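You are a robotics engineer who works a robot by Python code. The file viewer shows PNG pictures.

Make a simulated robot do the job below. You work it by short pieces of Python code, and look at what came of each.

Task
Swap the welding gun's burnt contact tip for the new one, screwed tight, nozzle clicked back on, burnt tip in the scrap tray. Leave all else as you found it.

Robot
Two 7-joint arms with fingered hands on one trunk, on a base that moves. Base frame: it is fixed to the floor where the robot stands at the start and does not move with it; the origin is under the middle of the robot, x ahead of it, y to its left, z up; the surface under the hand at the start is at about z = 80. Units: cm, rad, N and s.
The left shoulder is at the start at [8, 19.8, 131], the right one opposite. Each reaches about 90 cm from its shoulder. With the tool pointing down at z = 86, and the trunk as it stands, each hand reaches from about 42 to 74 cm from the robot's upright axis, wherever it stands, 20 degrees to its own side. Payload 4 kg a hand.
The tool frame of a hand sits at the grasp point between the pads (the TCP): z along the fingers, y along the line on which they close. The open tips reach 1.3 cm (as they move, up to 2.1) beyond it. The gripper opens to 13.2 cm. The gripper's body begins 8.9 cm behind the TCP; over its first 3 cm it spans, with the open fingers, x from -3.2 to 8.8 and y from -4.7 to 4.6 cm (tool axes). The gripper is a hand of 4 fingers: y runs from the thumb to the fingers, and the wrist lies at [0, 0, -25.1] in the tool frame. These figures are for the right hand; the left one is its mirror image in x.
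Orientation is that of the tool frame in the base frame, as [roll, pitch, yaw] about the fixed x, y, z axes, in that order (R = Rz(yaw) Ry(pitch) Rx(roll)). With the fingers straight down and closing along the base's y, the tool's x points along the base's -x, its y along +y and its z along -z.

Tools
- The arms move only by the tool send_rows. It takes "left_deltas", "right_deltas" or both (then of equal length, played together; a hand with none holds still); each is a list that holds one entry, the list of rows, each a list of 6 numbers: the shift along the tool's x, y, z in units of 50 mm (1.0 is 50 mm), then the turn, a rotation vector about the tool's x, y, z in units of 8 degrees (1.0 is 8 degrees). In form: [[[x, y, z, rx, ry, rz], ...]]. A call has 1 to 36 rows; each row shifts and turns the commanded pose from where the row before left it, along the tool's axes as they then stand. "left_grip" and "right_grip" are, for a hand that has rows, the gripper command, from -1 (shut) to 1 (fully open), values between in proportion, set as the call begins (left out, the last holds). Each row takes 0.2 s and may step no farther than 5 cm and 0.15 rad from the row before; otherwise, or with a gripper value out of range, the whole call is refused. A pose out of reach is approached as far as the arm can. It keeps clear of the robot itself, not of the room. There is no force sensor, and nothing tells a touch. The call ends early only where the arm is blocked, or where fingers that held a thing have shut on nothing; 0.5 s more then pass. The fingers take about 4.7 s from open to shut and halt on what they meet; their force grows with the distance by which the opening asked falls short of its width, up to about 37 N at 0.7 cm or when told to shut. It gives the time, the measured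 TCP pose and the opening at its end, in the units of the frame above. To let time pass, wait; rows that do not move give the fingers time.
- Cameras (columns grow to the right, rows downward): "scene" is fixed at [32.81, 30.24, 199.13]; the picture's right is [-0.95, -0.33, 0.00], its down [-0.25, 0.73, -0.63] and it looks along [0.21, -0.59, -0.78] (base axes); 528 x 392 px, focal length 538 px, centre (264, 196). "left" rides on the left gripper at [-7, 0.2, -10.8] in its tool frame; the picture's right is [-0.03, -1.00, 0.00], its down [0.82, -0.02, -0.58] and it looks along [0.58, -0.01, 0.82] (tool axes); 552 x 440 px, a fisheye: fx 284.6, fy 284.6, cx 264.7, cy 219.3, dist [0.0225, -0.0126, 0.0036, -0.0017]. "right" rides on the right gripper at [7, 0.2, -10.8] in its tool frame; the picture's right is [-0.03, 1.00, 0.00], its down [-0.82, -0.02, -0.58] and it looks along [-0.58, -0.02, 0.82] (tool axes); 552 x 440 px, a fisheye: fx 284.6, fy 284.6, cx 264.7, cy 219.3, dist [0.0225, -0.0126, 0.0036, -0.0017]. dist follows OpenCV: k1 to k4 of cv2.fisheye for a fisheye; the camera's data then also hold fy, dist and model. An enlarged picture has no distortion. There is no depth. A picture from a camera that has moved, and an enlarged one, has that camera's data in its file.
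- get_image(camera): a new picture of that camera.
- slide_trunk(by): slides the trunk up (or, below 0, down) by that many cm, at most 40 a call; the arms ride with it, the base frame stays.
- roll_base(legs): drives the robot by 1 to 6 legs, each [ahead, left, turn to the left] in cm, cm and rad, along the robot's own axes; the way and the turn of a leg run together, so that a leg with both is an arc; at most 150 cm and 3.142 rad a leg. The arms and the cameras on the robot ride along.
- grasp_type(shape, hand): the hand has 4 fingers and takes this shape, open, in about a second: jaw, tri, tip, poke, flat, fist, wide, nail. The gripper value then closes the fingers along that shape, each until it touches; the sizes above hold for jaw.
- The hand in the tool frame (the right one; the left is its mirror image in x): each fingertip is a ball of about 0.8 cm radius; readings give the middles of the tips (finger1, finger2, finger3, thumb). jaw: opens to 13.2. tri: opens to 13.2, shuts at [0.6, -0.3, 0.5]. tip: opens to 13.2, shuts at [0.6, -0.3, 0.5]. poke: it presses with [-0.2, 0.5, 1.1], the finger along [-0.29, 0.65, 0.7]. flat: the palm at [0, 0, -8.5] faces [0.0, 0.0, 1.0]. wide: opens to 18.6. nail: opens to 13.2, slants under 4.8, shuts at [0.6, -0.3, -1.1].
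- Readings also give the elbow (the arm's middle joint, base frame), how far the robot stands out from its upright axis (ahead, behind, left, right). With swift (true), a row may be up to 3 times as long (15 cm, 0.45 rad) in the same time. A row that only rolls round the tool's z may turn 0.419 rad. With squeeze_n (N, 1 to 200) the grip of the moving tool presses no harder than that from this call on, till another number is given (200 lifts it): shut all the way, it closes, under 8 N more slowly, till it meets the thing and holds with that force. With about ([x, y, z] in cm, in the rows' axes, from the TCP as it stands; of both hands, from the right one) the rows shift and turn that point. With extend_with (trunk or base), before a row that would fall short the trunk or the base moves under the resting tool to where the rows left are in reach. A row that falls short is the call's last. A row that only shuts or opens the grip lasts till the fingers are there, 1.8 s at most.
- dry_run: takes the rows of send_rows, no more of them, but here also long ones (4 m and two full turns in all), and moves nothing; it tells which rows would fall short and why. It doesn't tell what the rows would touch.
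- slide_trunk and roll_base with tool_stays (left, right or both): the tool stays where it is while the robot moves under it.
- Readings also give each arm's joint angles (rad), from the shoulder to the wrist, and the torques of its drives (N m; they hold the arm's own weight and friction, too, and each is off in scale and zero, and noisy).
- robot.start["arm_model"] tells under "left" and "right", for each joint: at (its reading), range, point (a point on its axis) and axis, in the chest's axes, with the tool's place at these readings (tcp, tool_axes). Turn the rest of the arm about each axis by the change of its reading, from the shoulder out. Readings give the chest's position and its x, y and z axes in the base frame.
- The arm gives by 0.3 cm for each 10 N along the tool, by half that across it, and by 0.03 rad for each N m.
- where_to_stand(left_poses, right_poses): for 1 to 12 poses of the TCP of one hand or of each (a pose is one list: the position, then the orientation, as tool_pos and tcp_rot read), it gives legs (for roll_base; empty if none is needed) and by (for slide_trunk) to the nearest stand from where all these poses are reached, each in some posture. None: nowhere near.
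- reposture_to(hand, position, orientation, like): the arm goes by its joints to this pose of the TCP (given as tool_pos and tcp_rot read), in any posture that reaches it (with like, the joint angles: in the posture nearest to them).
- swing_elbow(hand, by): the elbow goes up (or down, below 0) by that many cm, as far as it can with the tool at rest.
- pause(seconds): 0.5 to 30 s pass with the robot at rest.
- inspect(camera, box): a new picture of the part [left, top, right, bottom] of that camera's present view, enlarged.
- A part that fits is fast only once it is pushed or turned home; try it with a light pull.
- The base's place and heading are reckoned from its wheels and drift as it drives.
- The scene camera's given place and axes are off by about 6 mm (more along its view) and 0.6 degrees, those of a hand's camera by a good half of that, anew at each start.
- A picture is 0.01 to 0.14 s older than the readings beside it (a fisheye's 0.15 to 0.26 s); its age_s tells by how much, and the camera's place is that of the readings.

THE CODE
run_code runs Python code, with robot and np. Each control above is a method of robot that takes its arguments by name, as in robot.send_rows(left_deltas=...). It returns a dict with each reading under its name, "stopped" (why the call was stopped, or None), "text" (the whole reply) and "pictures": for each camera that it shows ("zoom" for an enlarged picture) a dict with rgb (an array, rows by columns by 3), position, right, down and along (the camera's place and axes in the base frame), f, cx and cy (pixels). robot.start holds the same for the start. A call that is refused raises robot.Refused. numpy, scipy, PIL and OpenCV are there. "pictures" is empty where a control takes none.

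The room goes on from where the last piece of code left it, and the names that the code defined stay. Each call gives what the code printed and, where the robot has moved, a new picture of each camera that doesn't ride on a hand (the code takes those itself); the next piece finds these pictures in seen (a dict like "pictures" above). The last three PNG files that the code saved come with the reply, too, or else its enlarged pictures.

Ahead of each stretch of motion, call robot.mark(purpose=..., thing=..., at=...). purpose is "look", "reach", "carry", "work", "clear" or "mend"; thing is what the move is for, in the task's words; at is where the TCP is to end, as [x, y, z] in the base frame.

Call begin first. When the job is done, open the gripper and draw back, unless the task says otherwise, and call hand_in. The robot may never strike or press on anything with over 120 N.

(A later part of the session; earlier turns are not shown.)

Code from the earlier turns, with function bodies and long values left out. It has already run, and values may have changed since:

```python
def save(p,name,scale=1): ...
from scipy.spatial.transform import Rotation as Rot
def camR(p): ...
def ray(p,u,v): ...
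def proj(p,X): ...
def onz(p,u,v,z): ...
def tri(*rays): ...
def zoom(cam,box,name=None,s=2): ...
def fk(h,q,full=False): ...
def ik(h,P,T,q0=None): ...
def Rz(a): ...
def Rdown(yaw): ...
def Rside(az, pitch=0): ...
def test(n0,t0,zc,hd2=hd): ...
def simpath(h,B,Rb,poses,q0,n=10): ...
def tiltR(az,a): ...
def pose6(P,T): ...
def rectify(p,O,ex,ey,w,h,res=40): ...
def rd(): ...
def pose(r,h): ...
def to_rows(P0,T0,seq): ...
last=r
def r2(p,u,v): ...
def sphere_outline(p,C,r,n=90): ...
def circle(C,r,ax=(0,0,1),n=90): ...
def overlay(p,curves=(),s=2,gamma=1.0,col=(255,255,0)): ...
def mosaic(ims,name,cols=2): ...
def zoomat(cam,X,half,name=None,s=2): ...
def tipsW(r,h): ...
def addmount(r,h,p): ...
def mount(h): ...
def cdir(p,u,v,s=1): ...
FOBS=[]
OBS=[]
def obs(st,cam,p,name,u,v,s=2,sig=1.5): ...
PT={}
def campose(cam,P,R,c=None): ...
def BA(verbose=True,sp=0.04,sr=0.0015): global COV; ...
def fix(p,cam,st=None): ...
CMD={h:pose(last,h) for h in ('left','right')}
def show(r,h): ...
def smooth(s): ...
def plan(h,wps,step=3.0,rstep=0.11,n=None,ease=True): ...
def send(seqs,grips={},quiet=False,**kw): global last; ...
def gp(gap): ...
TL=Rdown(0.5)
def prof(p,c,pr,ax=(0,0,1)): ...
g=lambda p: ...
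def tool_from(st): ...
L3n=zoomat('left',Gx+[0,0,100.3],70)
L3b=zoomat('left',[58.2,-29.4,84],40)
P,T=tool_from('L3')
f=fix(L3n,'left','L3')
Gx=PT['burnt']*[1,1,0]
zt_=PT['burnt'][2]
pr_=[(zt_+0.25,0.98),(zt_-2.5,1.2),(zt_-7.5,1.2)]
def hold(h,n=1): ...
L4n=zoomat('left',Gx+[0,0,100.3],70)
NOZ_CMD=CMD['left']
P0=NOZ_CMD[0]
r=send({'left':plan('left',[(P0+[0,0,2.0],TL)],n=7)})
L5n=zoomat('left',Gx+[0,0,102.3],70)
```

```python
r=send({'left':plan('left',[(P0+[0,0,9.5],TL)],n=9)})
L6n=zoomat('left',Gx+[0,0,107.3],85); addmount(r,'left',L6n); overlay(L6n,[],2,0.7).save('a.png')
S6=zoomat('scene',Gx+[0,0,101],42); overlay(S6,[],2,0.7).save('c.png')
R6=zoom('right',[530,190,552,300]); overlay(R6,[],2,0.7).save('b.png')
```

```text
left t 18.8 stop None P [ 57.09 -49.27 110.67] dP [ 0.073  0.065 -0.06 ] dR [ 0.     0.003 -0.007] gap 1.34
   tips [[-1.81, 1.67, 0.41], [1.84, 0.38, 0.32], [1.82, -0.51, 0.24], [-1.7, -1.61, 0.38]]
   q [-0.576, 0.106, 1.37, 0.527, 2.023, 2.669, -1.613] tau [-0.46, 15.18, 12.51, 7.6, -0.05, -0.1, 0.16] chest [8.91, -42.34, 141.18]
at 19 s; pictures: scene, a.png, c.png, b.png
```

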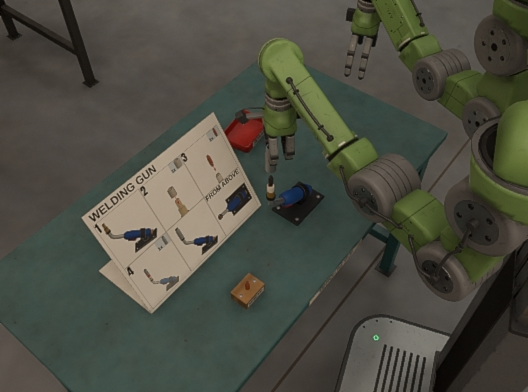

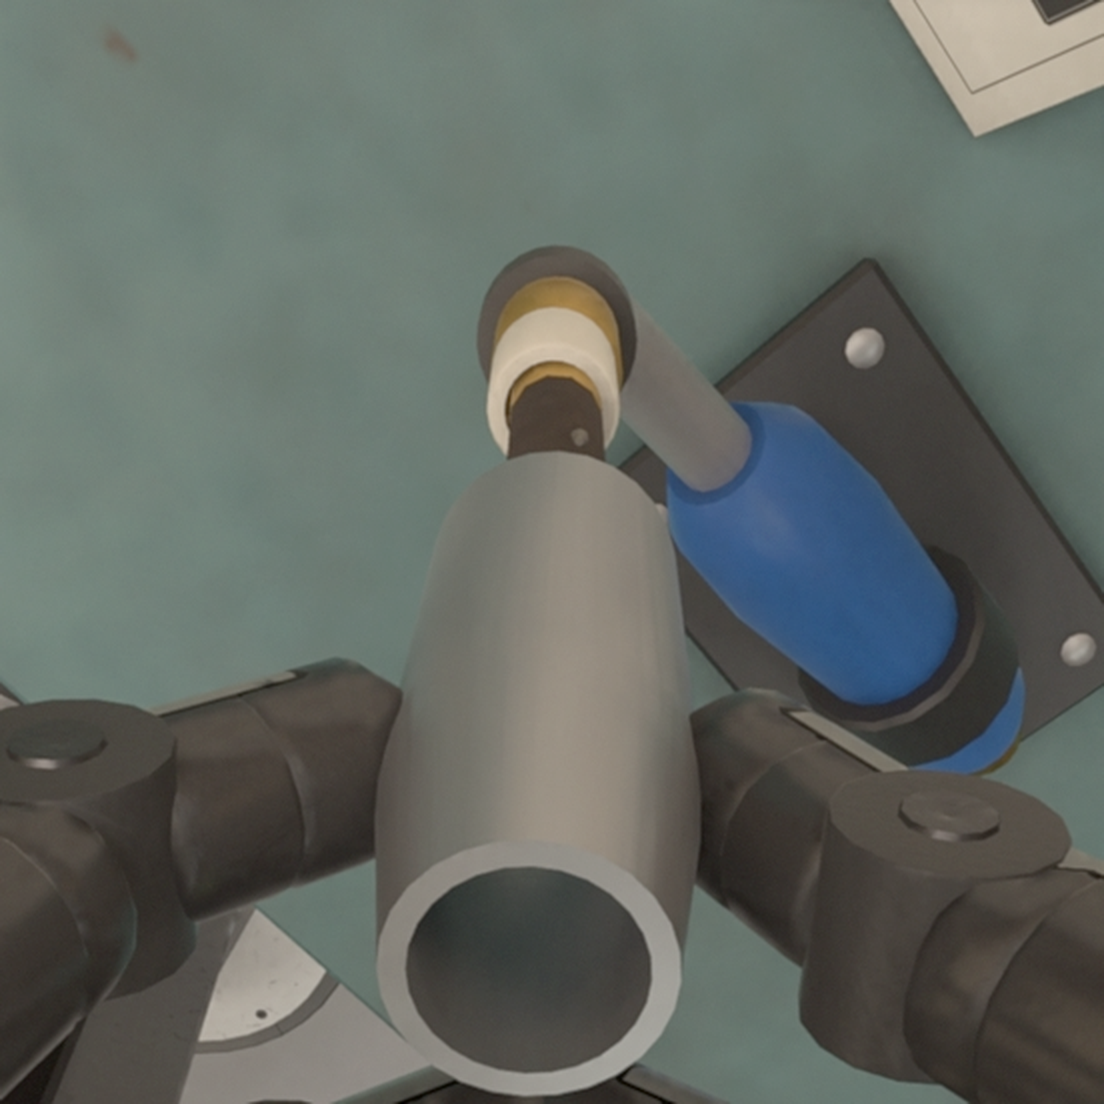

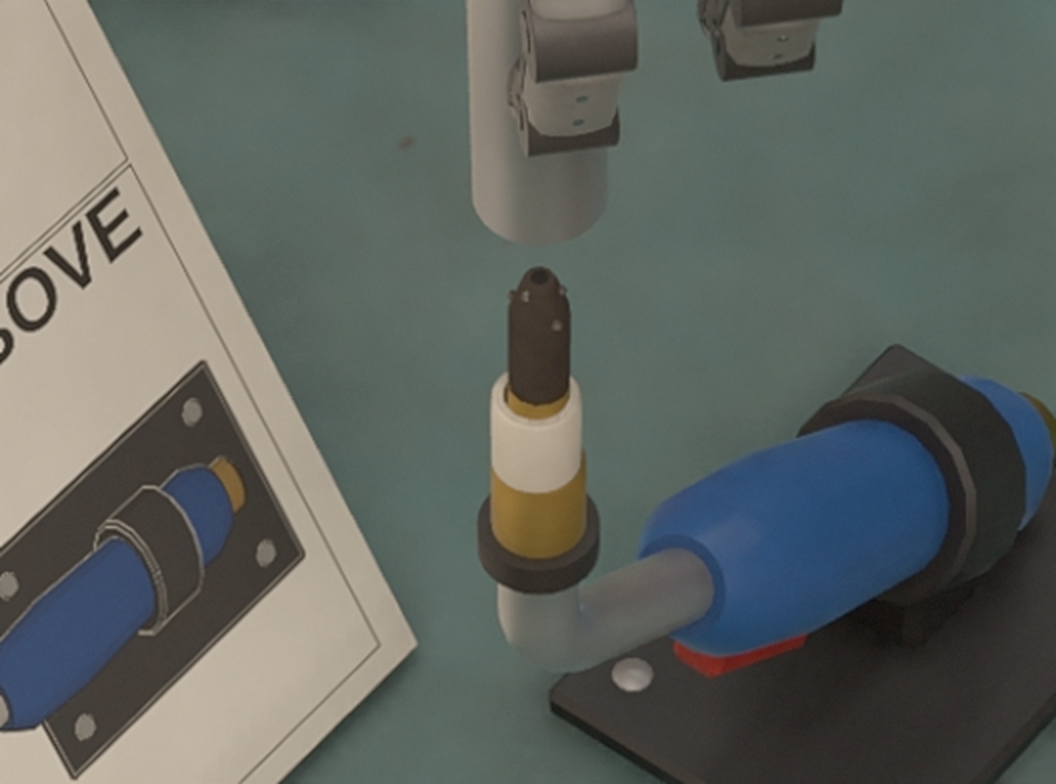

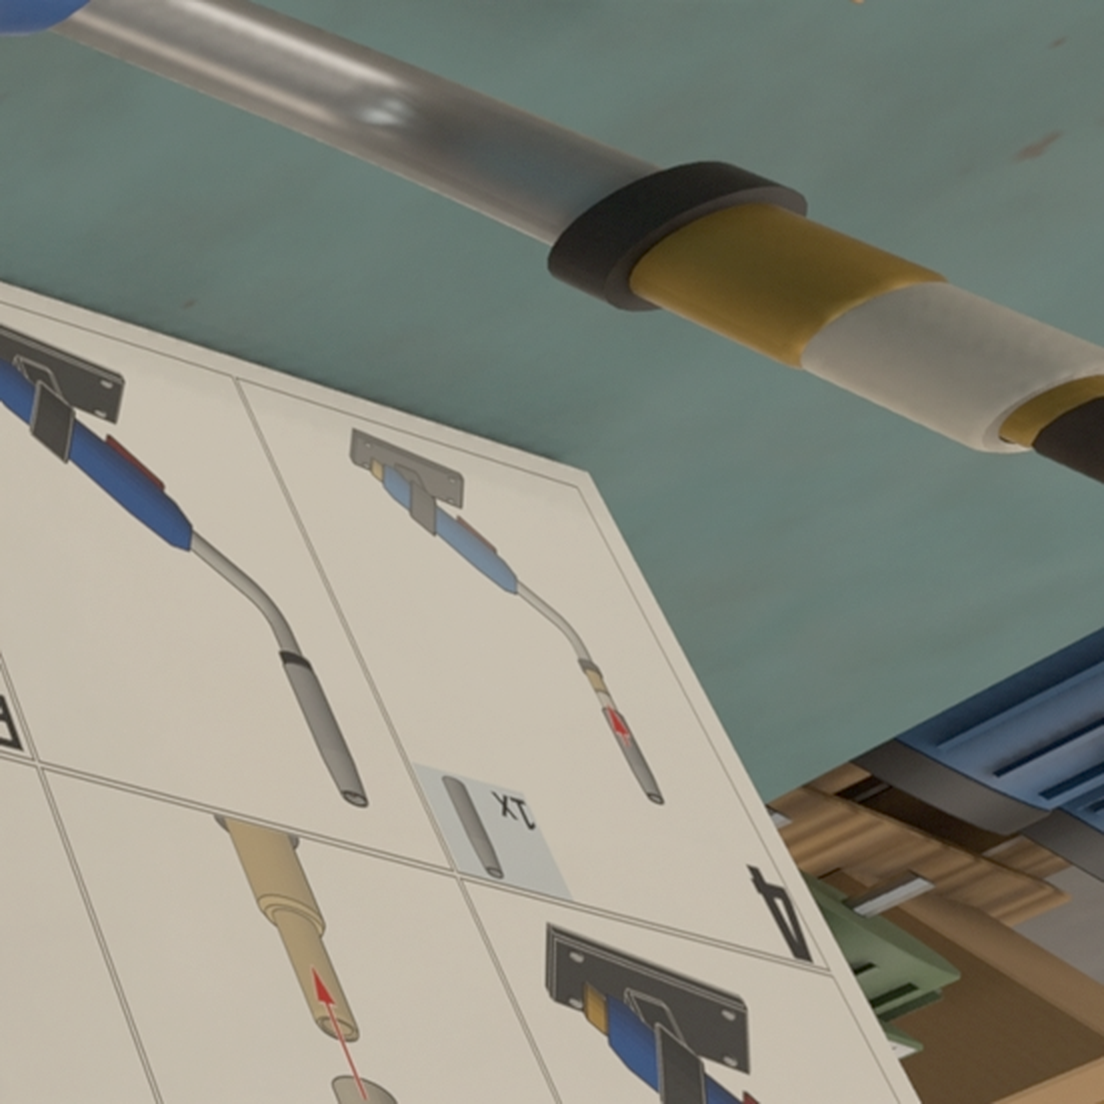

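```python
obs('L6','left',L6n,'sc',865,347); obs('L6','left',L6n,'sd',1078,649)
NOZ_UP=CMD['left']
CMD['right']=(np.array([47.68,-92.31,108.52]),Rdown(-0.01))
print(pose(last,'right'))
PINR=np.array([-1.8,0,0.5])
def at(X,yaw,pin=None):
    T=Rdown(yaw); return (np.array(X,float)-T@(PINR if pin is None else pin),T)
Y0=-2.1
sl=plan('left',[([60,-9,110.7],TL)],n=15)
sr=plan('right',[([55,-72,108],Rdown(Y0/2)),at(Gx+[0,0,105.8],Y0)],n=22)
sl=sl+[sl[-1]]*7
more=[at(Gx+[0,0,101.6],y) for y in np.linspace(Y0,3.5,12)]
d=robot.dry_run(left_deltas=[to_rows(*CMD['left'],sl+[sl[-1]]*12)],right_deltas=[to_rows(*CMD['right'],sr+more)]); print(d['text'])
if d['text'].startswith('every'):
    robot.mark(purpose='reach',thing='burnt contact tip',at=list(map(float,more[0][0])))
    r=send({'left':sl,'right':sr},{'right':gp(2.8)})
    R7=zoomat('right',Gx+[0,0,102],60); addmount(r,'right',R7); f=fix(R7,'right'); overlay(f,[PT[k] for k in PT],2,0.7).save('a.png')
    pr7=robot.get_image(camera='right')['pictures']['right']; save(pr7,'b.png',2)
    pl7=robot.get_image(camera='left')['pictures']['left']; save(pl7,'c.png',2); addmount(r,'left',pl7)
```

```text
(array([ 47.69, -92.29, 108.51]), array([[-1.   ,  0.011, -0.002],
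       [ 0.011,  1.   ,  0.001],
       [ 0.002,  0.001, -1.   ]]))
every row is in reach
left fingertips at the last pose, as now bent (base frame): [[60.9, -6.6, 110.3], [58.4, -9.4, 110.4], [58.8, -10.2, 110.4], [62.4, -9.5, 110.3]]
right fingertips at the last pose, as now bent (base frame): [[64.5, -54.0, 101.8], [61.1, -55.3, 101.8], [55.9, -41.4, 101.8], [59.3, -40.2, 101.8]]
left t 24.3 stop None P [ 59.97  -9.05 110.75] dP [-0.03 -0.05  0.05] dR [-0.001  0.004 -0.007] gap 1.35
   tips [[-1.81, 1.67, 0.41], [1.84, 0.38, 0.32], [1.82, -0.51, 0.24], [-1.75, -1.6, 0.37]]
   q [0.311, -0.07, 1.573, 0.503, 2.014, 2.679, -2.506] tau [-0.03, 12.99, 12.16, 7.38, -0.02, -0.08, 0.02] chest [9.04, -42.03, 140.78]
right t 24.3 stop None P [ 59.46 -46.74 106.51] dP [-0.056  0.174  0.21 ] dR [-0.001  0.002  0.   ] gap 2.82
   tips [[1.92, 2.17, 0.45], [-1.88, 2.18, 0.55], [-1.77, -2.16, 0.48], [1.82, -2.21, 0.53]]
   q [-0.346, -0.019, 1.199, 0.869, 1.895, 2.81, 2.759] tau [0.19, 13.02, 12.16, 6.36, 0.07, -0.03, -0.05] chest [9.04, -42.03, 140.78]
at 24 s; pictures: scene, a.png, b.png, c.png
```

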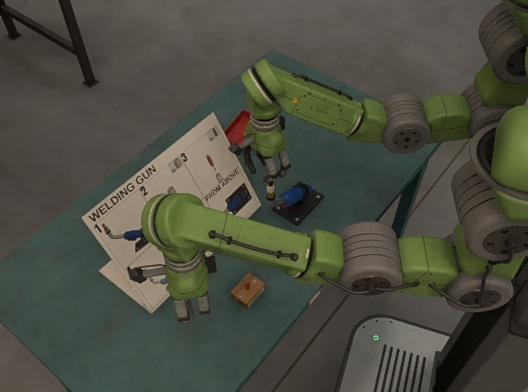

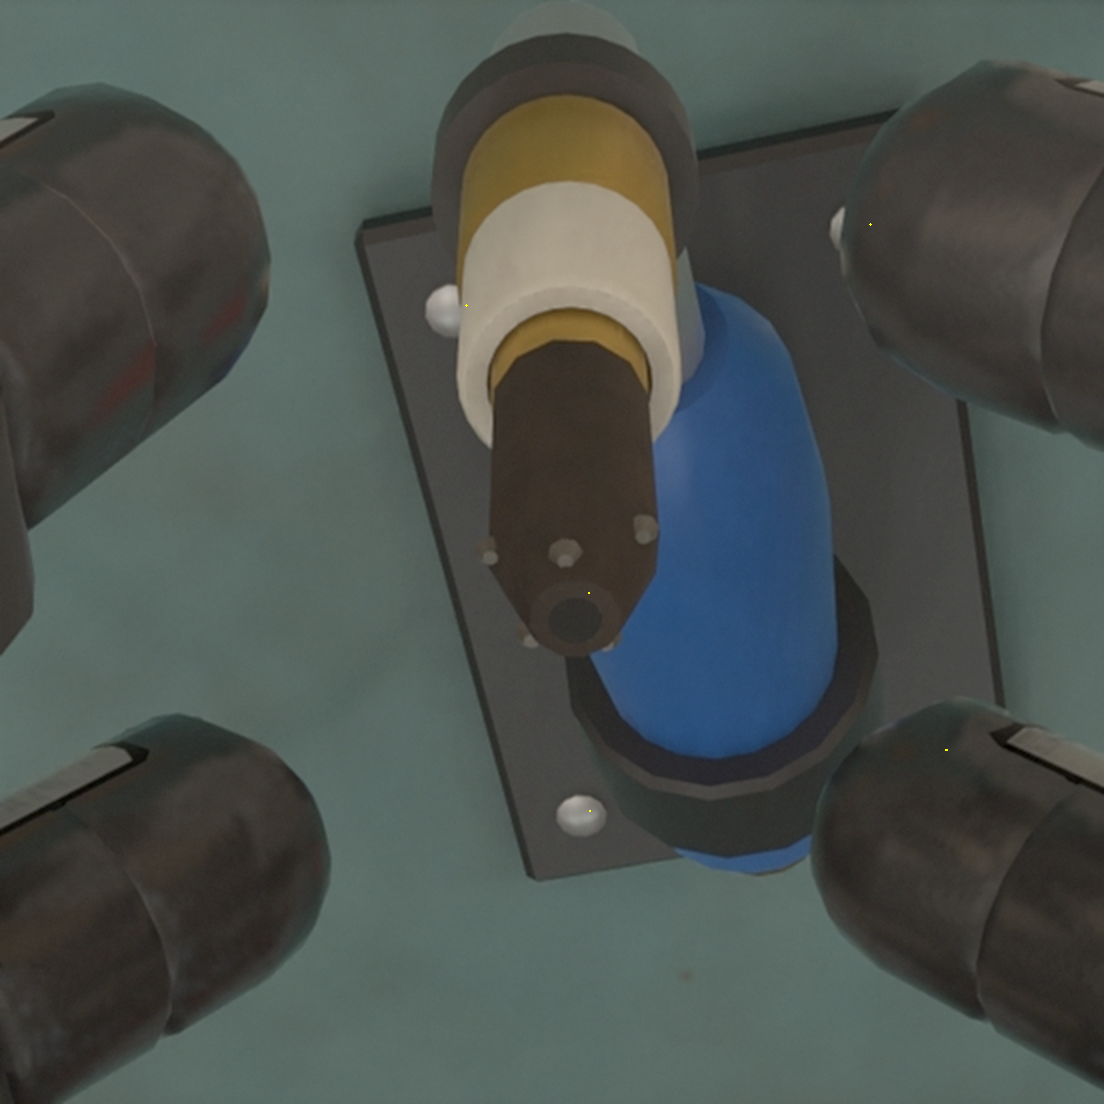

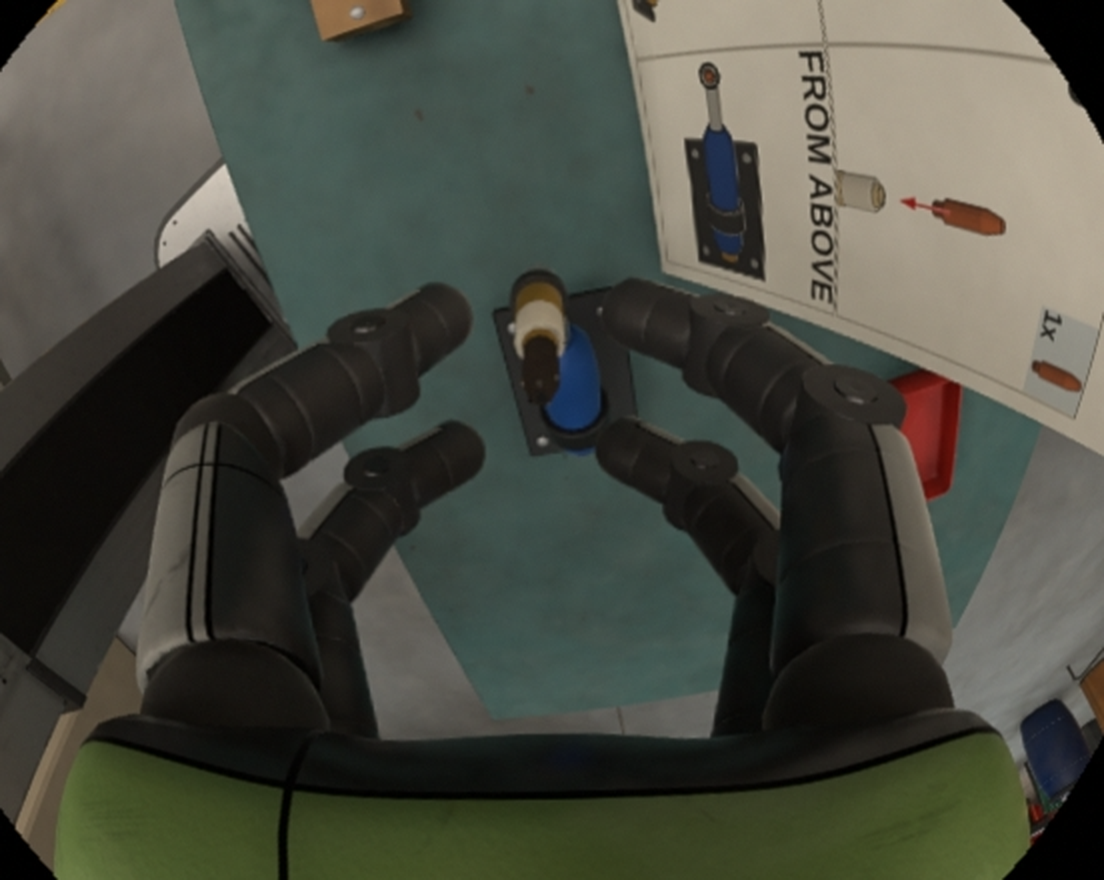

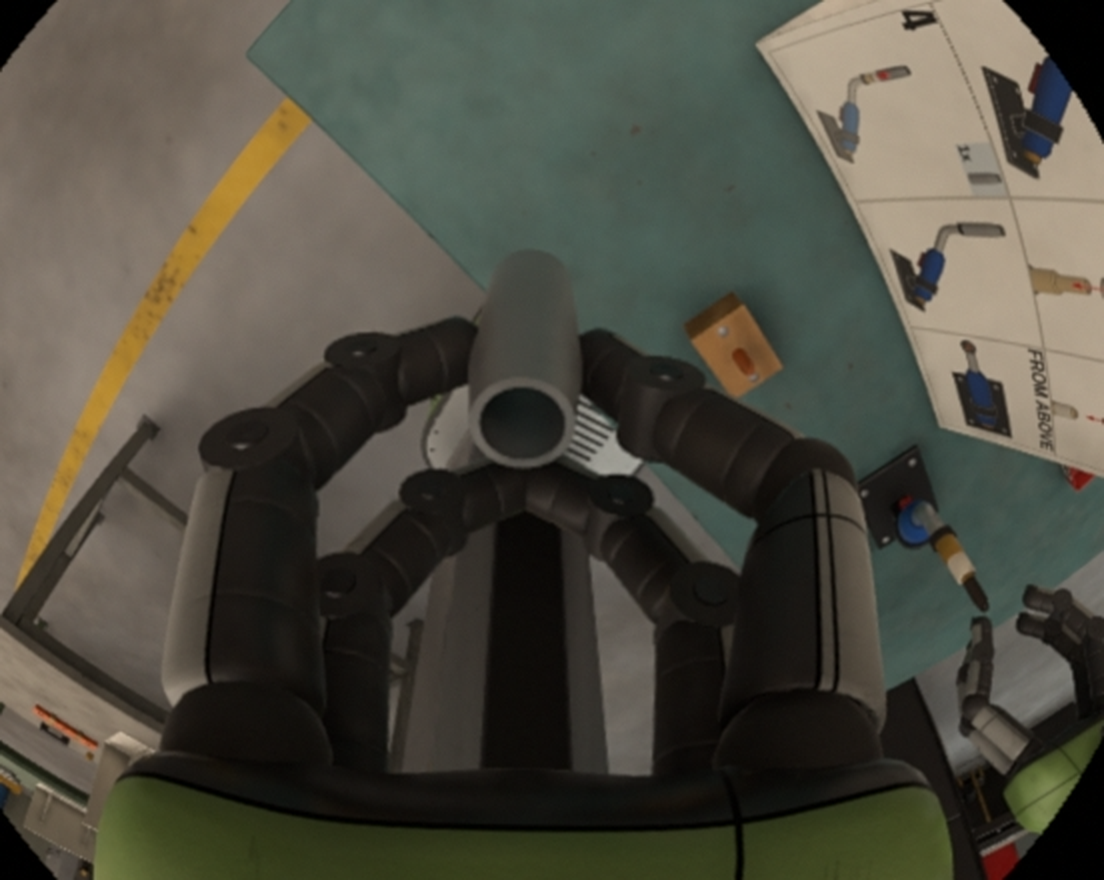

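```python
obs('R7','right',R7,'burnt',574,620); obs('R7','right',R7,'sa',581,816); obs('R7','right',R7,'sb',453,311)
for C,pts in [((1.8,-2.2,.5),[(100,83),(170,105),(230,160),(260,215),(270,280),(250,340)]),((1.8,2.2,.5),[(1000,61),(940,82),(885,130),(855,180),(842,260),(860,325)]),
              ((-1.8,-2.2,.5),[(175,713),(235,728),(290,770),(320,820),(329,875),(308,935)]),((-1.8,2.2,.5),[(960,698),(900,713),(850,748),(822,800),(813,855),(835,910)])]:
    for u,v in pts: FOBS.append(('right',np.array(C),cdir(R7,u,v,2)))
L7g=zoomat('left',Gx+[0,0,93],48); L7b=zoomat('left',[58.2,-29.4,84],40)
BA(True,sp=0.1,sr=0.002)
P,T=tool_from('R7'); print(P,CMD['right'][0],'tip in tool',T.T@(PT['burnt']-P), Rot.from_matrix(T@CMD['right'][1].T).as_rotvec())
f=fix(L7g,'left'); overlay(f,[PT[k] for k in PT],2,0.7).save('a.png')
f=fix(L7b,'left'); overlay(f,[PT[k] for k in PT],2,0.9).save('b.png')
Gx=PT['burnt']*[1,1,0]; zt_=PT['burnt'][2]
gun=[(zt_,0.3),(zt_-0.8,0.57),(zt_-3,0.57),(zt_-3.25,0.83),(zt_-5.4,0.83),(zt_-7.5,0.88),(zt_-7.5,1.15)]
f=fix(R7,'right','R7'); overlay(f,prof(f,Gx,gun)+[sphere_outline(f,P+T@[x,y,.5],0.82) for x in(-1.8,1.8) for y in(-2.2,2.2)],2,0.7).save('c.png')
```

```text
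cost 17.593245371621666 rad 0.8166431312250604
left [-0.076 -0.29  -0.39 ] [ 1.069  0.059 -4.383] sd [0.053 0.044 0.054] [2.468 2.767 2.123]
right [-0.174  0.331  0.072] [-2.425 -2.469  0.213] sd [0.035 0.043 0.053] [2.647 2.109 1.958]
scene [0.318 0.33  0.67 ] [-3.176 -5.006  6.695] sd [0.364 0.381 0.686] [2.81  2.74  2.917]
b1 [ 58.931 -26.85   83.032] [0.095 0.138 0.185]
b2 [ 57.205 -31.731  83.005] [0.088 0.116 0.179]
burnt [ 58.59  -48.47  103.218] [0.06  0.067 0.113]
k1 [ 56.877 -25.208  82.919] [0.097 0.147 0.18 ]
k2 [ 54.565 -31.737  82.898] [0.091 0.117 0.179]
k3 [ 59.238 -33.38   82.912] [0.086 0.108 0.18 ]
k4 [ 61.563 -26.834  82.917] [0.096 0.138 0.183]
new [ 58.053 -29.287  85.981] [0.087 0.124 0.17 ]
sa [ 49.781 -64.017  80.727] [0.085 0.1   0.137]
sb [ 53.128 -54.548  80.733] [0.079 0.083 0.138]
sc [ 59.188 -56.701  80.726] [0.075 0.083 0.138]
sd [ 55.817 -66.271  80.574] [0.094 0.176 0.294]
bad []
[ 59.495 -46.776 106.422] [ 59.516 -46.914 106.3  ] tip in tool [-1.915  0.074  3.208] [-0.001  0.002  0.002]
at 24 s; pictures: a.png, b.png, c.png
```

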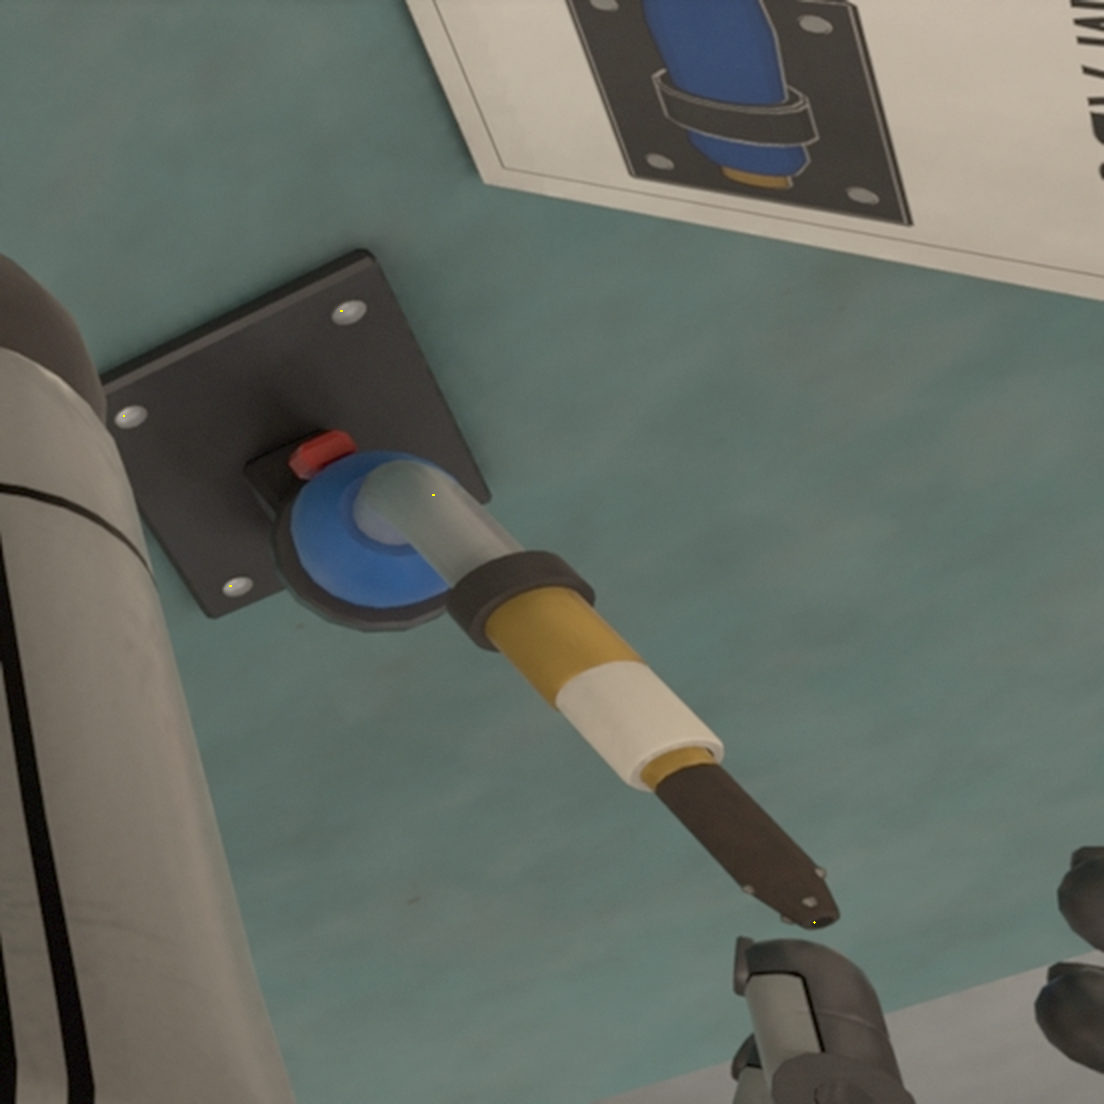

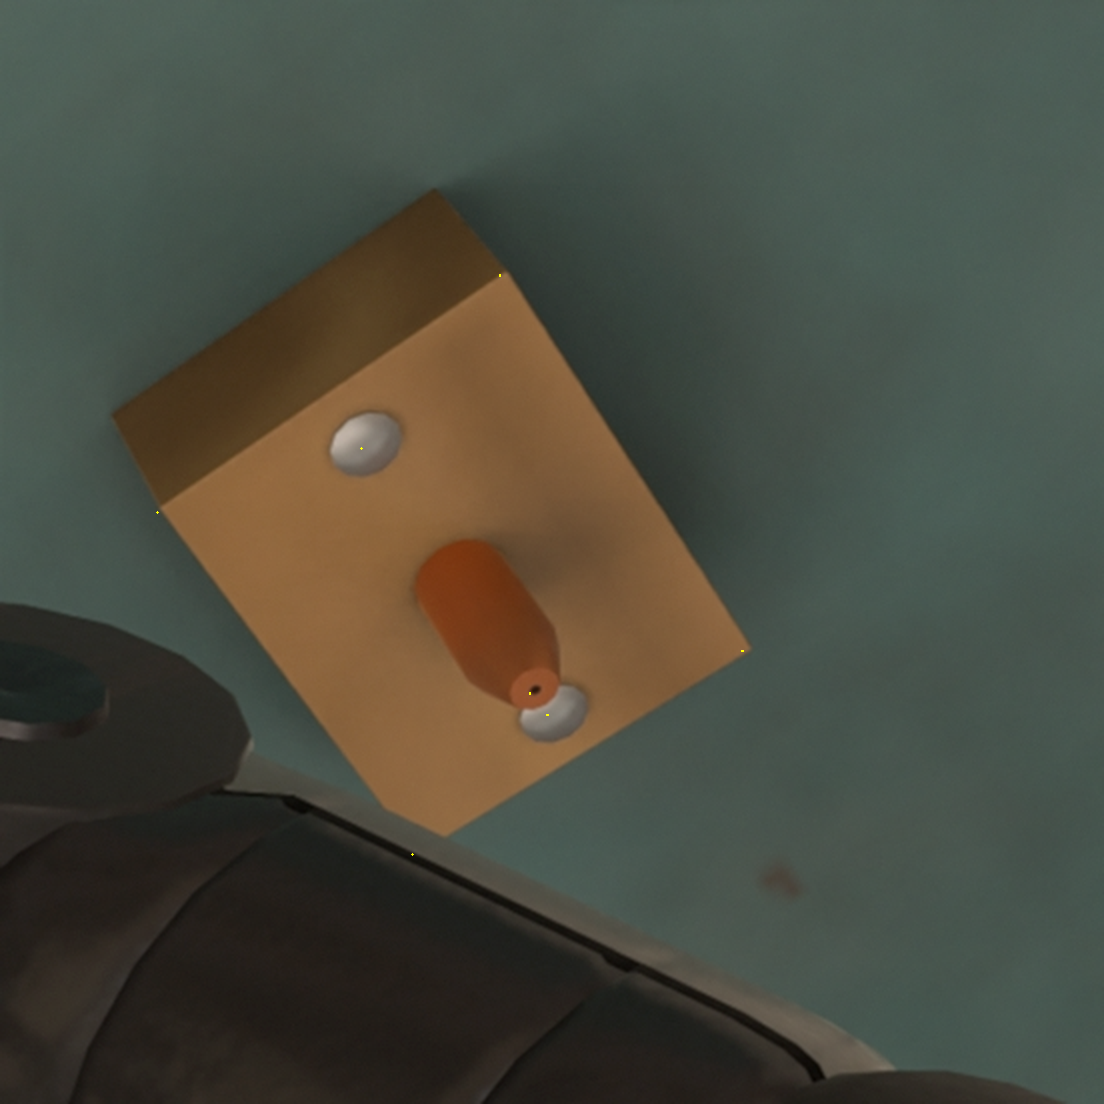

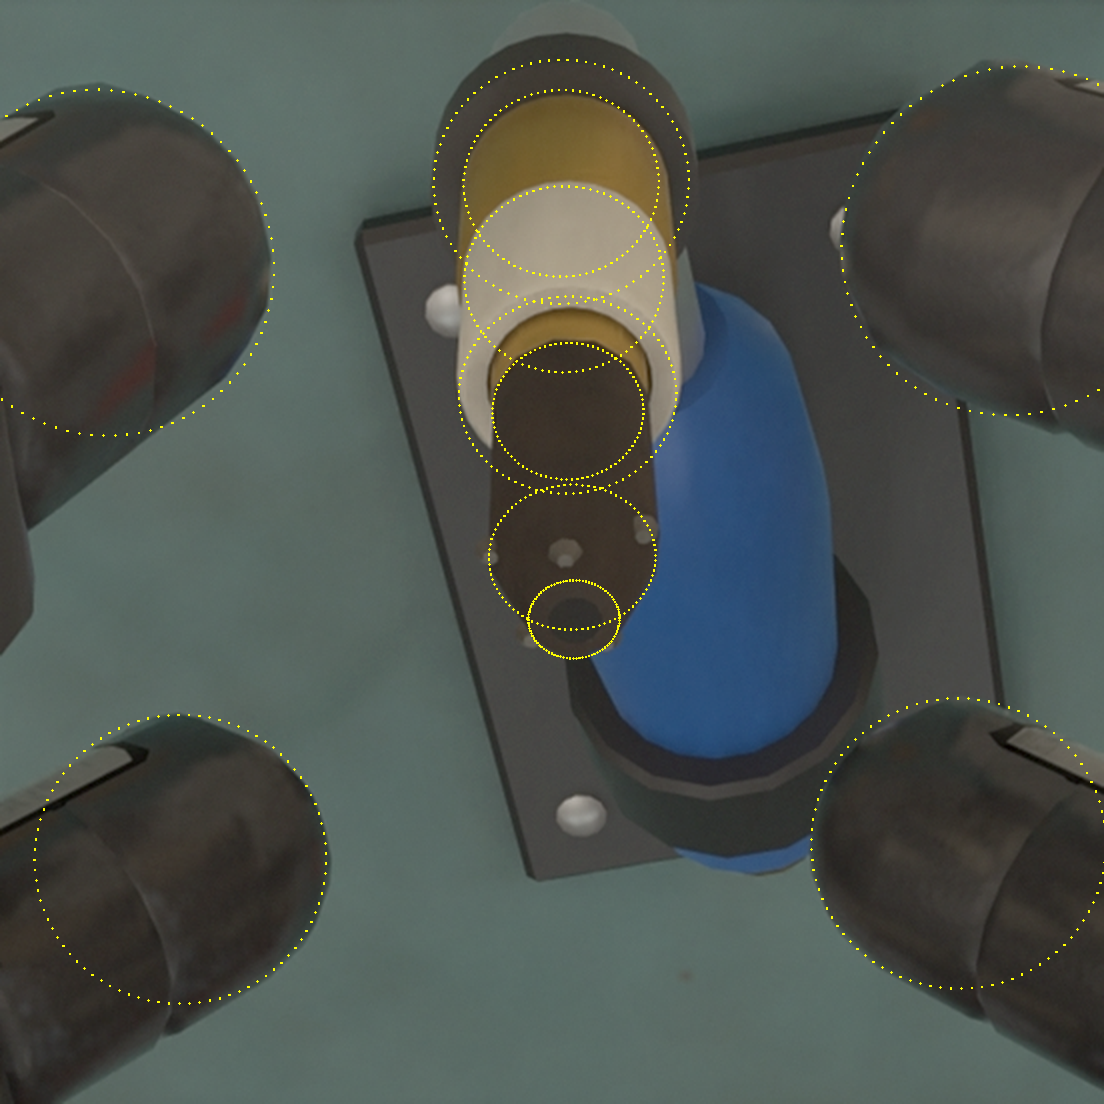

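```python
for nm,a in [('sc',(349,312)),('sb',(131,416)),('sa',(237,586))]: obs('L7','left',L7g,nm,*a)
obs('L7','left',L7g,'burnt',820,920,sig=3)
for nm,a in [('new',(535,690)),('b1',(366,444)),('b2',(554,712)),('k1',(161,508)),('k3',(750,648)),('k4',(507,270))]: obs('L7','left',L7b,nm,*a)
BA(False,sp=0.1,sr=0.002); Gx=PT['burnt']*[1,1,0]; zt_=PT['burnt'][2]
P,T=tool_from('R7'); print(PT['burnt'],P,CMD['right'][0],'tip in tool',T.T@(PT['burnt']-P), Rot.from_matrix(T@CMD['right'][1].T).as_rotvec())
CMD['right']=(P,CMD['right'][1])
ZG=zt_-1.5
r=send({'right':plan('right',[at(Gx+[0,0,ZG],Y0)],n=6)},{'right':gp(2.2)})
RBOX=[210,170,330,290]
R8=zoom('right',RBOX); addmount(r,'right',R8); f=fix(R8,'right'); overlay(f,[PT[k] for k in PT],2,0.7).save('a.png')
u,v=proj(pl7,Gx+[0,0,101]); LGB=[u-30,v-30,u+30,v+30]
L8=zoom('left',LGB); overlay(L8,[],2,0.7).save('b.png')
```

```text
[ 58.578 -48.502 103.155] [ 59.501 -46.778 106.421] [ 59.516 -46.914 106.3  ] tip in tool [-1.949  0.074  3.268] [-0.001  0.002  0.001]
right t 25.8 stop None P [ 59.42 -46.9  102.25] dP [-0.066  0.048  0.095] dR [-0.     0.003  0.   ] gap 2.17
   tips [[1.8, 1.86, 0.51], [-1.78, 1.86, 0.52], [-1.78, -1.93, 0.52], [1.79, -1.88, 0.45]]
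   q [-0.344, 0.01, 0.979, 1.021, 1.997, 2.697, 2.859] tau [0.12, 12.99, 12.36, 6.98, 0.06, -0.01, -0.02] chest [9.05, -42.03, 140.78]
at 26 s; pictures: scene, a.png, b.png
```

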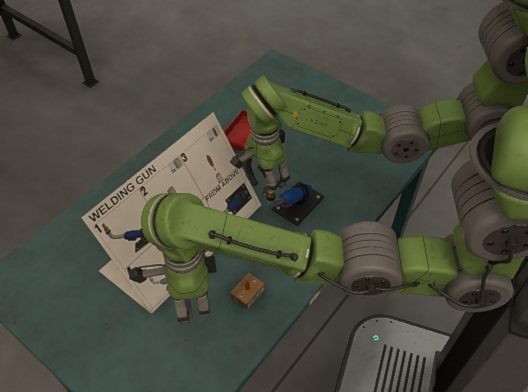

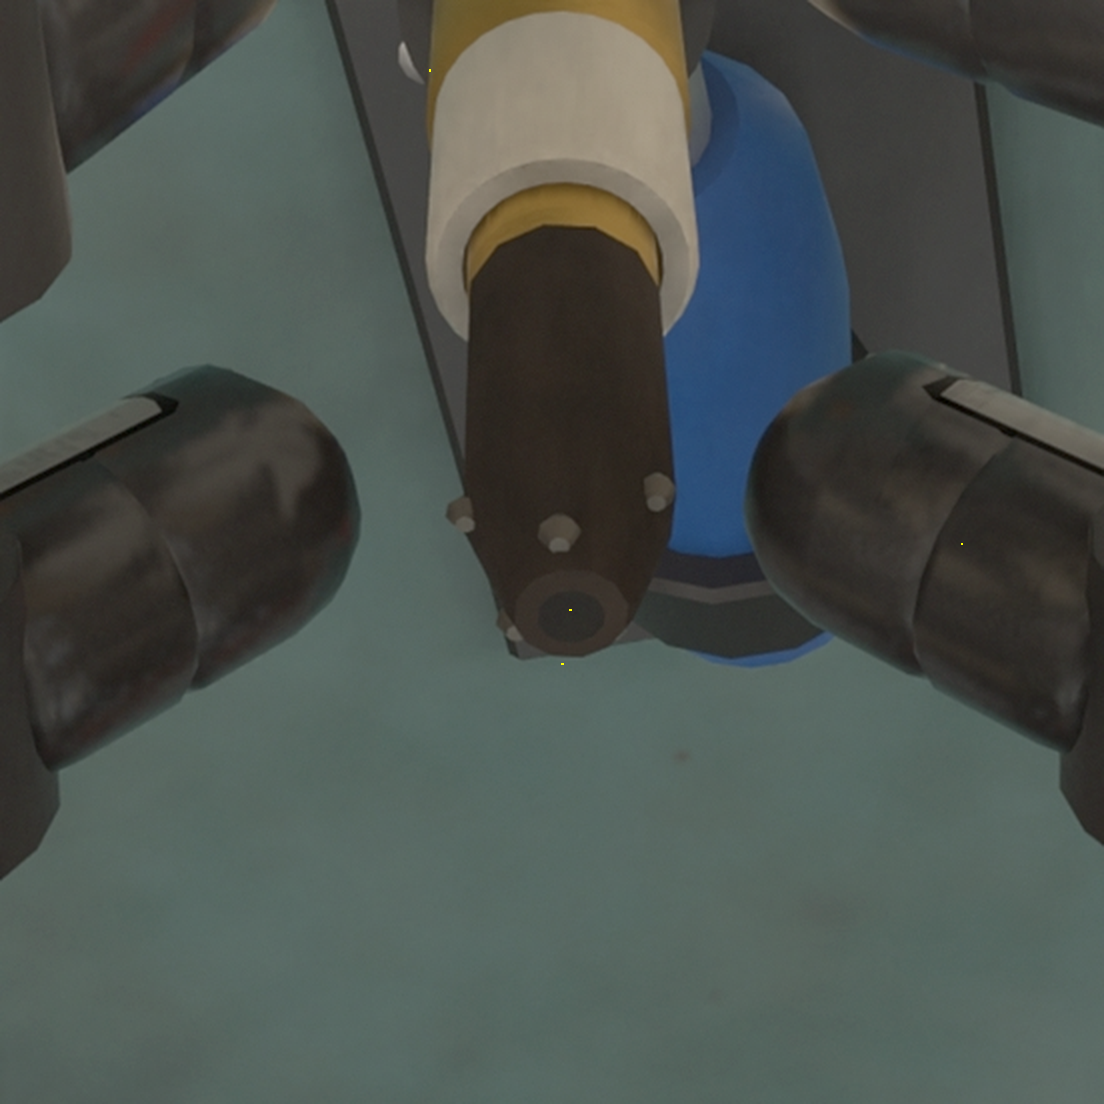

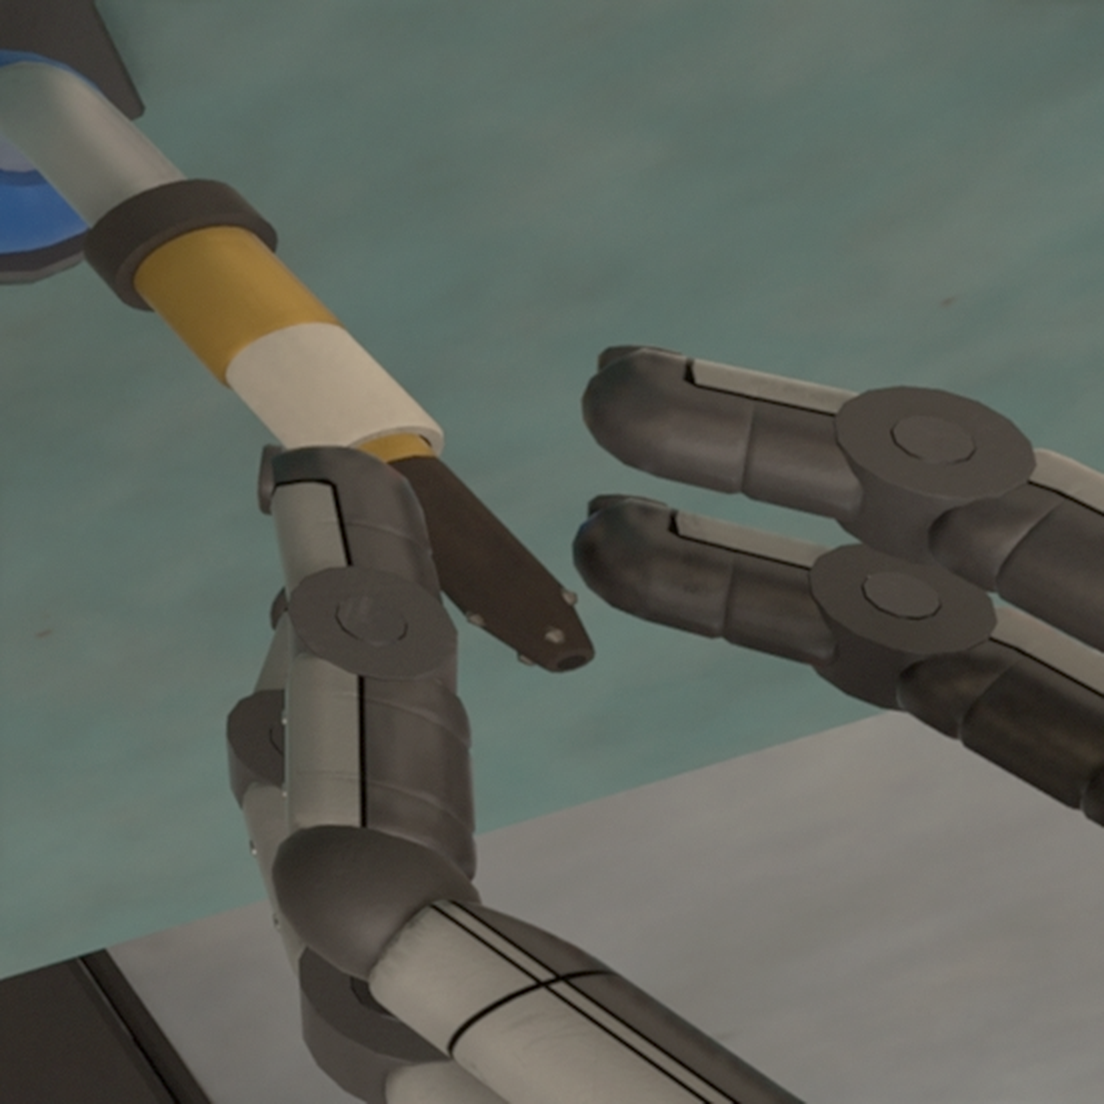

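```python
def toolcam(p,h):
    q=dict(p); P,R=campose(h,*mount(h)); q['position']=P;q['right'],q['down'],q['along']=R.T; return q
for C,pts in [((-1.8,-1.9,.5),[(208,365),(275,385),(325,425),(352,470),(361,520),(345,578)]),((-1.8,1.9,.5),[(895,351),(830,372),(780,405),(752,455),(745,505),(765,565)])]:
    for u,v in pts: FOBS.append(('right',np.array(C),cdir(R8,u,v,2)))
obs('R8','right',R8,'burnt',571,615)
obs('R8','right',R8,'spot',681,756,sig=3); obs('R7','right',R7,'spot',685,975,sig=3)
obs('R8','right',R8,'q1',559,544); obs('R7','right',R7,'q1',566,561); obs('L7','left',L8,'q1',554,637,sig=2)
obs('L7','left',L8,'burnt',571,661)
OBS[:]=[o for i,o in enumerate(OBS) if not any(q[:2]==o[:2] for q in OBS[i+1:])]
BA(True,sp=0.1,sr=0.002); Gx=PT['burnt']*[1,1,0]; zt_=PT['burnt'][2]
P,T=tool_from('R8'); print(PT['burnt'],P,CMD['right'][0],'tip in tool',T.T@(PT['burnt']-P), Rot.from_matrix(T@CMD['right'][1].T).as_rotvec())
gun=[(zt_,0.3),(zt_-1.5,0.58),(zt_-3,0.58),(zt_-3.25,0.85),(zt_-5.4,0.85)]
f=fix(R8,'right','R8'); overlay(f,prof(f,Gx,gun)+[sphere_outline(f,P+T@[x,y,.5],0.82) for x in(-1.8,1.8) for y in(-1.9,1.9)],2,0.7).save('a.png')
f=fix(L8,'left','L7'); overlay(f,prof(f,Gx,gun)+[sphere_outline(f,P+T@[x,y,.5],0.82) for x in(-1.8,1.8) for y in(-1.9,1.9)],2,0.7).save('b.png')
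```

```text
cost 23.06860190066298 rad 0.8156781056955613
left [-0.025 -0.293 -0.388] [ 1.024 -2.698 -5.664] sd [0.044 0.04  0.052] [2.242 2.146 1.856]
right [-0.18   0.339  0.046] [-1.431 -2.727  0.339] sd [0.031 0.039 0.051] [2.435 1.892 1.833]
scene [0.503 0.469 0.472] [-2.69  -6.405  7.881] sd [0.314 0.321 0.291] [2.453 2.382 2.535]
b1 [ 58.934 -26.751  82.976] [0.079 0.073 0.107]
b2 [ 57.205 -31.647  82.95 ] [0.075 0.071 0.104]
burnt [ 58.58  -48.493 103.086] [0.052 0.059 0.086]
k1 [ 56.874 -25.101  82.864] [0.081 0.076 0.105]
k2 [ 54.558 -31.651  82.842] [0.077 0.071 0.106]
k3 [ 59.241 -33.301  82.856] [0.074 0.069 0.104]
k4 [ 61.576 -26.739  82.863] [0.079 0.074 0.106]
new [ 58.053 -29.199  85.924] [0.073 0.069 0.099]
q1 [ 58.701 -48.183 102.899] [0.056 0.068 0.101]
sa [ 49.777 -63.954  80.667] [0.077 0.092 0.105]
sb [ 53.13  -54.49   80.673] [0.071 0.077 0.106]
sc [ 59.187 -56.643  80.669] [0.071 0.077 0.106]
sd [ 55.804 -66.226  80.473] [0.089 0.169 0.276]
spot [ 48.92  -69.397  78.995] [0.722 1.452 1.9  ]
bad []
[ 58.58  -48.493 103.086] [ 59.297 -47.087 102.312] [ 59.486 -46.948 102.155] tip in tool [-1.576  0.088 -0.771] [0.    0.003 0.001]
at 26 s; pictures: a.png, b.png
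```

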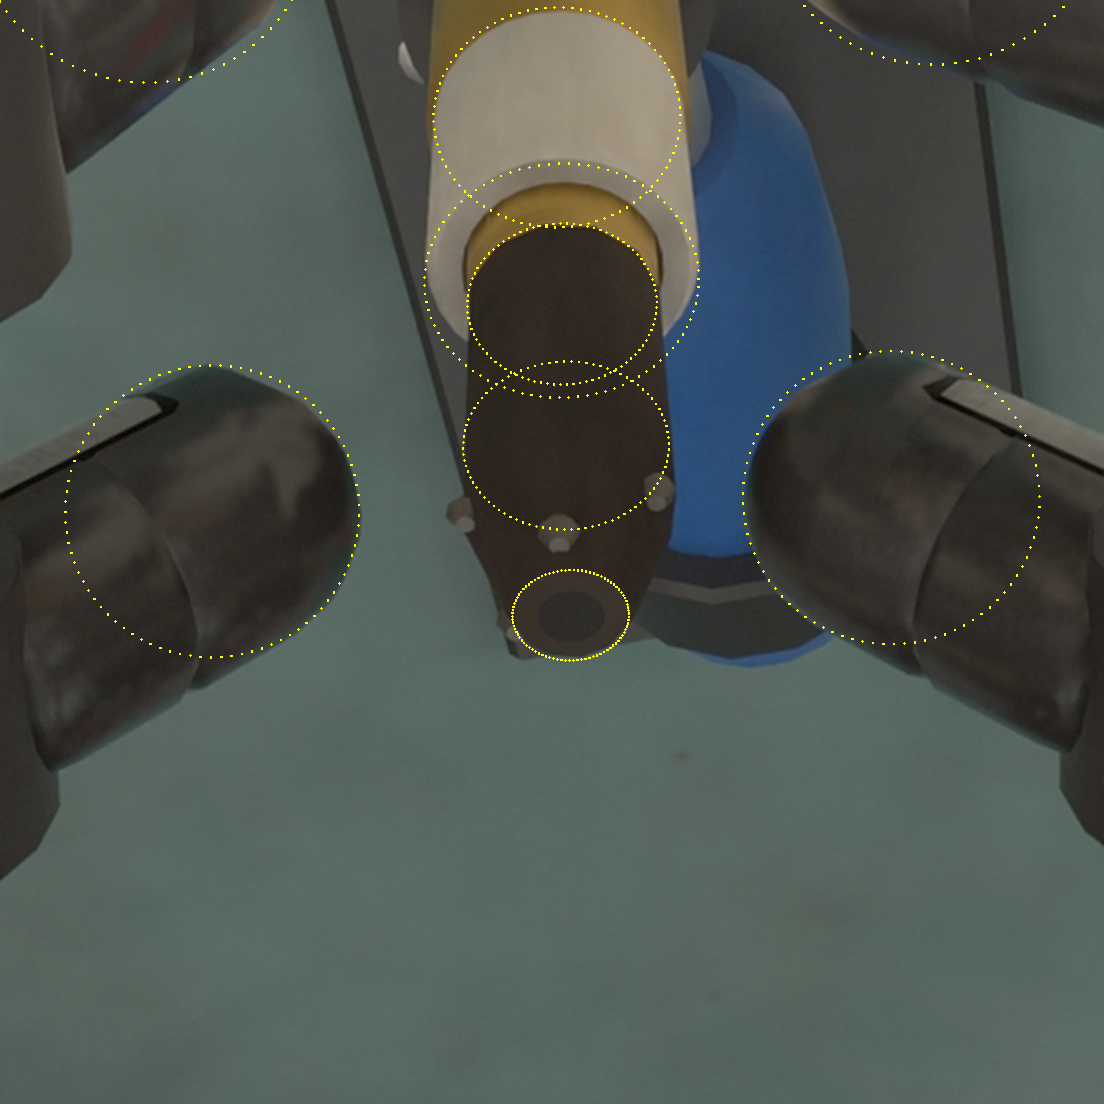

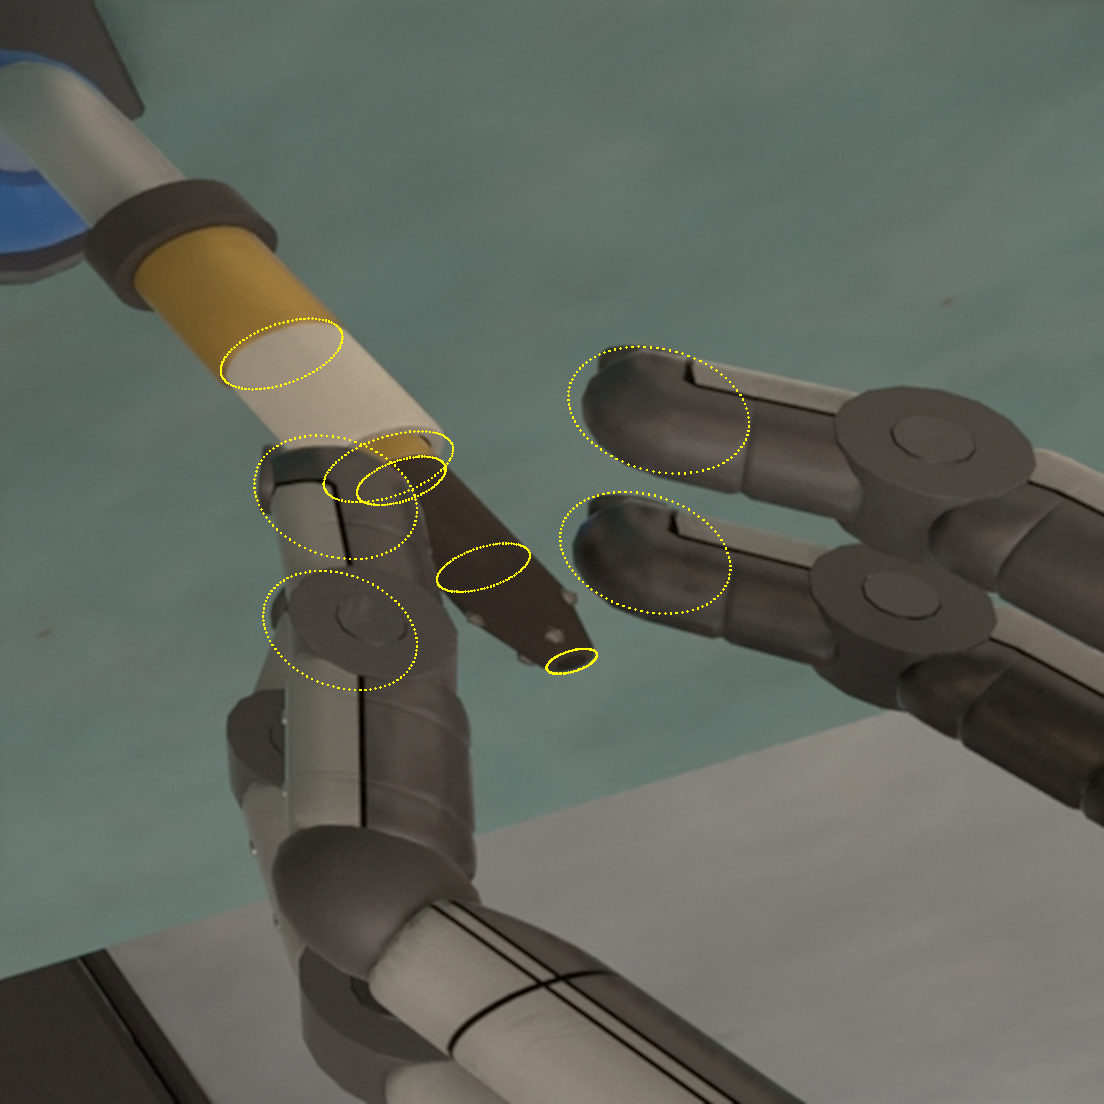

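```python
S8=zoomat('scene',Gx+[0,0,101],42); f=fix(S8,'scene')
im=overlay(f,prof(f,Gx,gun)+[sphere_outline(f,P+T@[x,y,.5],0.82,40) for x in(-1.8,1.8) for y in(-1.9,1.9)],4,0.6); im.crop((600,200,1600,1300)).save('a.png')
u,v=proj(pl7,Gx+[0,0,101.3]); L8z=zoom('left',[u-20,v-20,u+20,v+20]); overlay(L8z,[],2,0.7).save('b.png'); print(L8z['f'],L8['f'])
R8w=zoom('right',[200,110,340,250]); overlay(R8w,[],2,0.7).save('c.png')
```

```text
1706.4 1130.3
at 26 s; pictures: a.png, b.png, c.png
```

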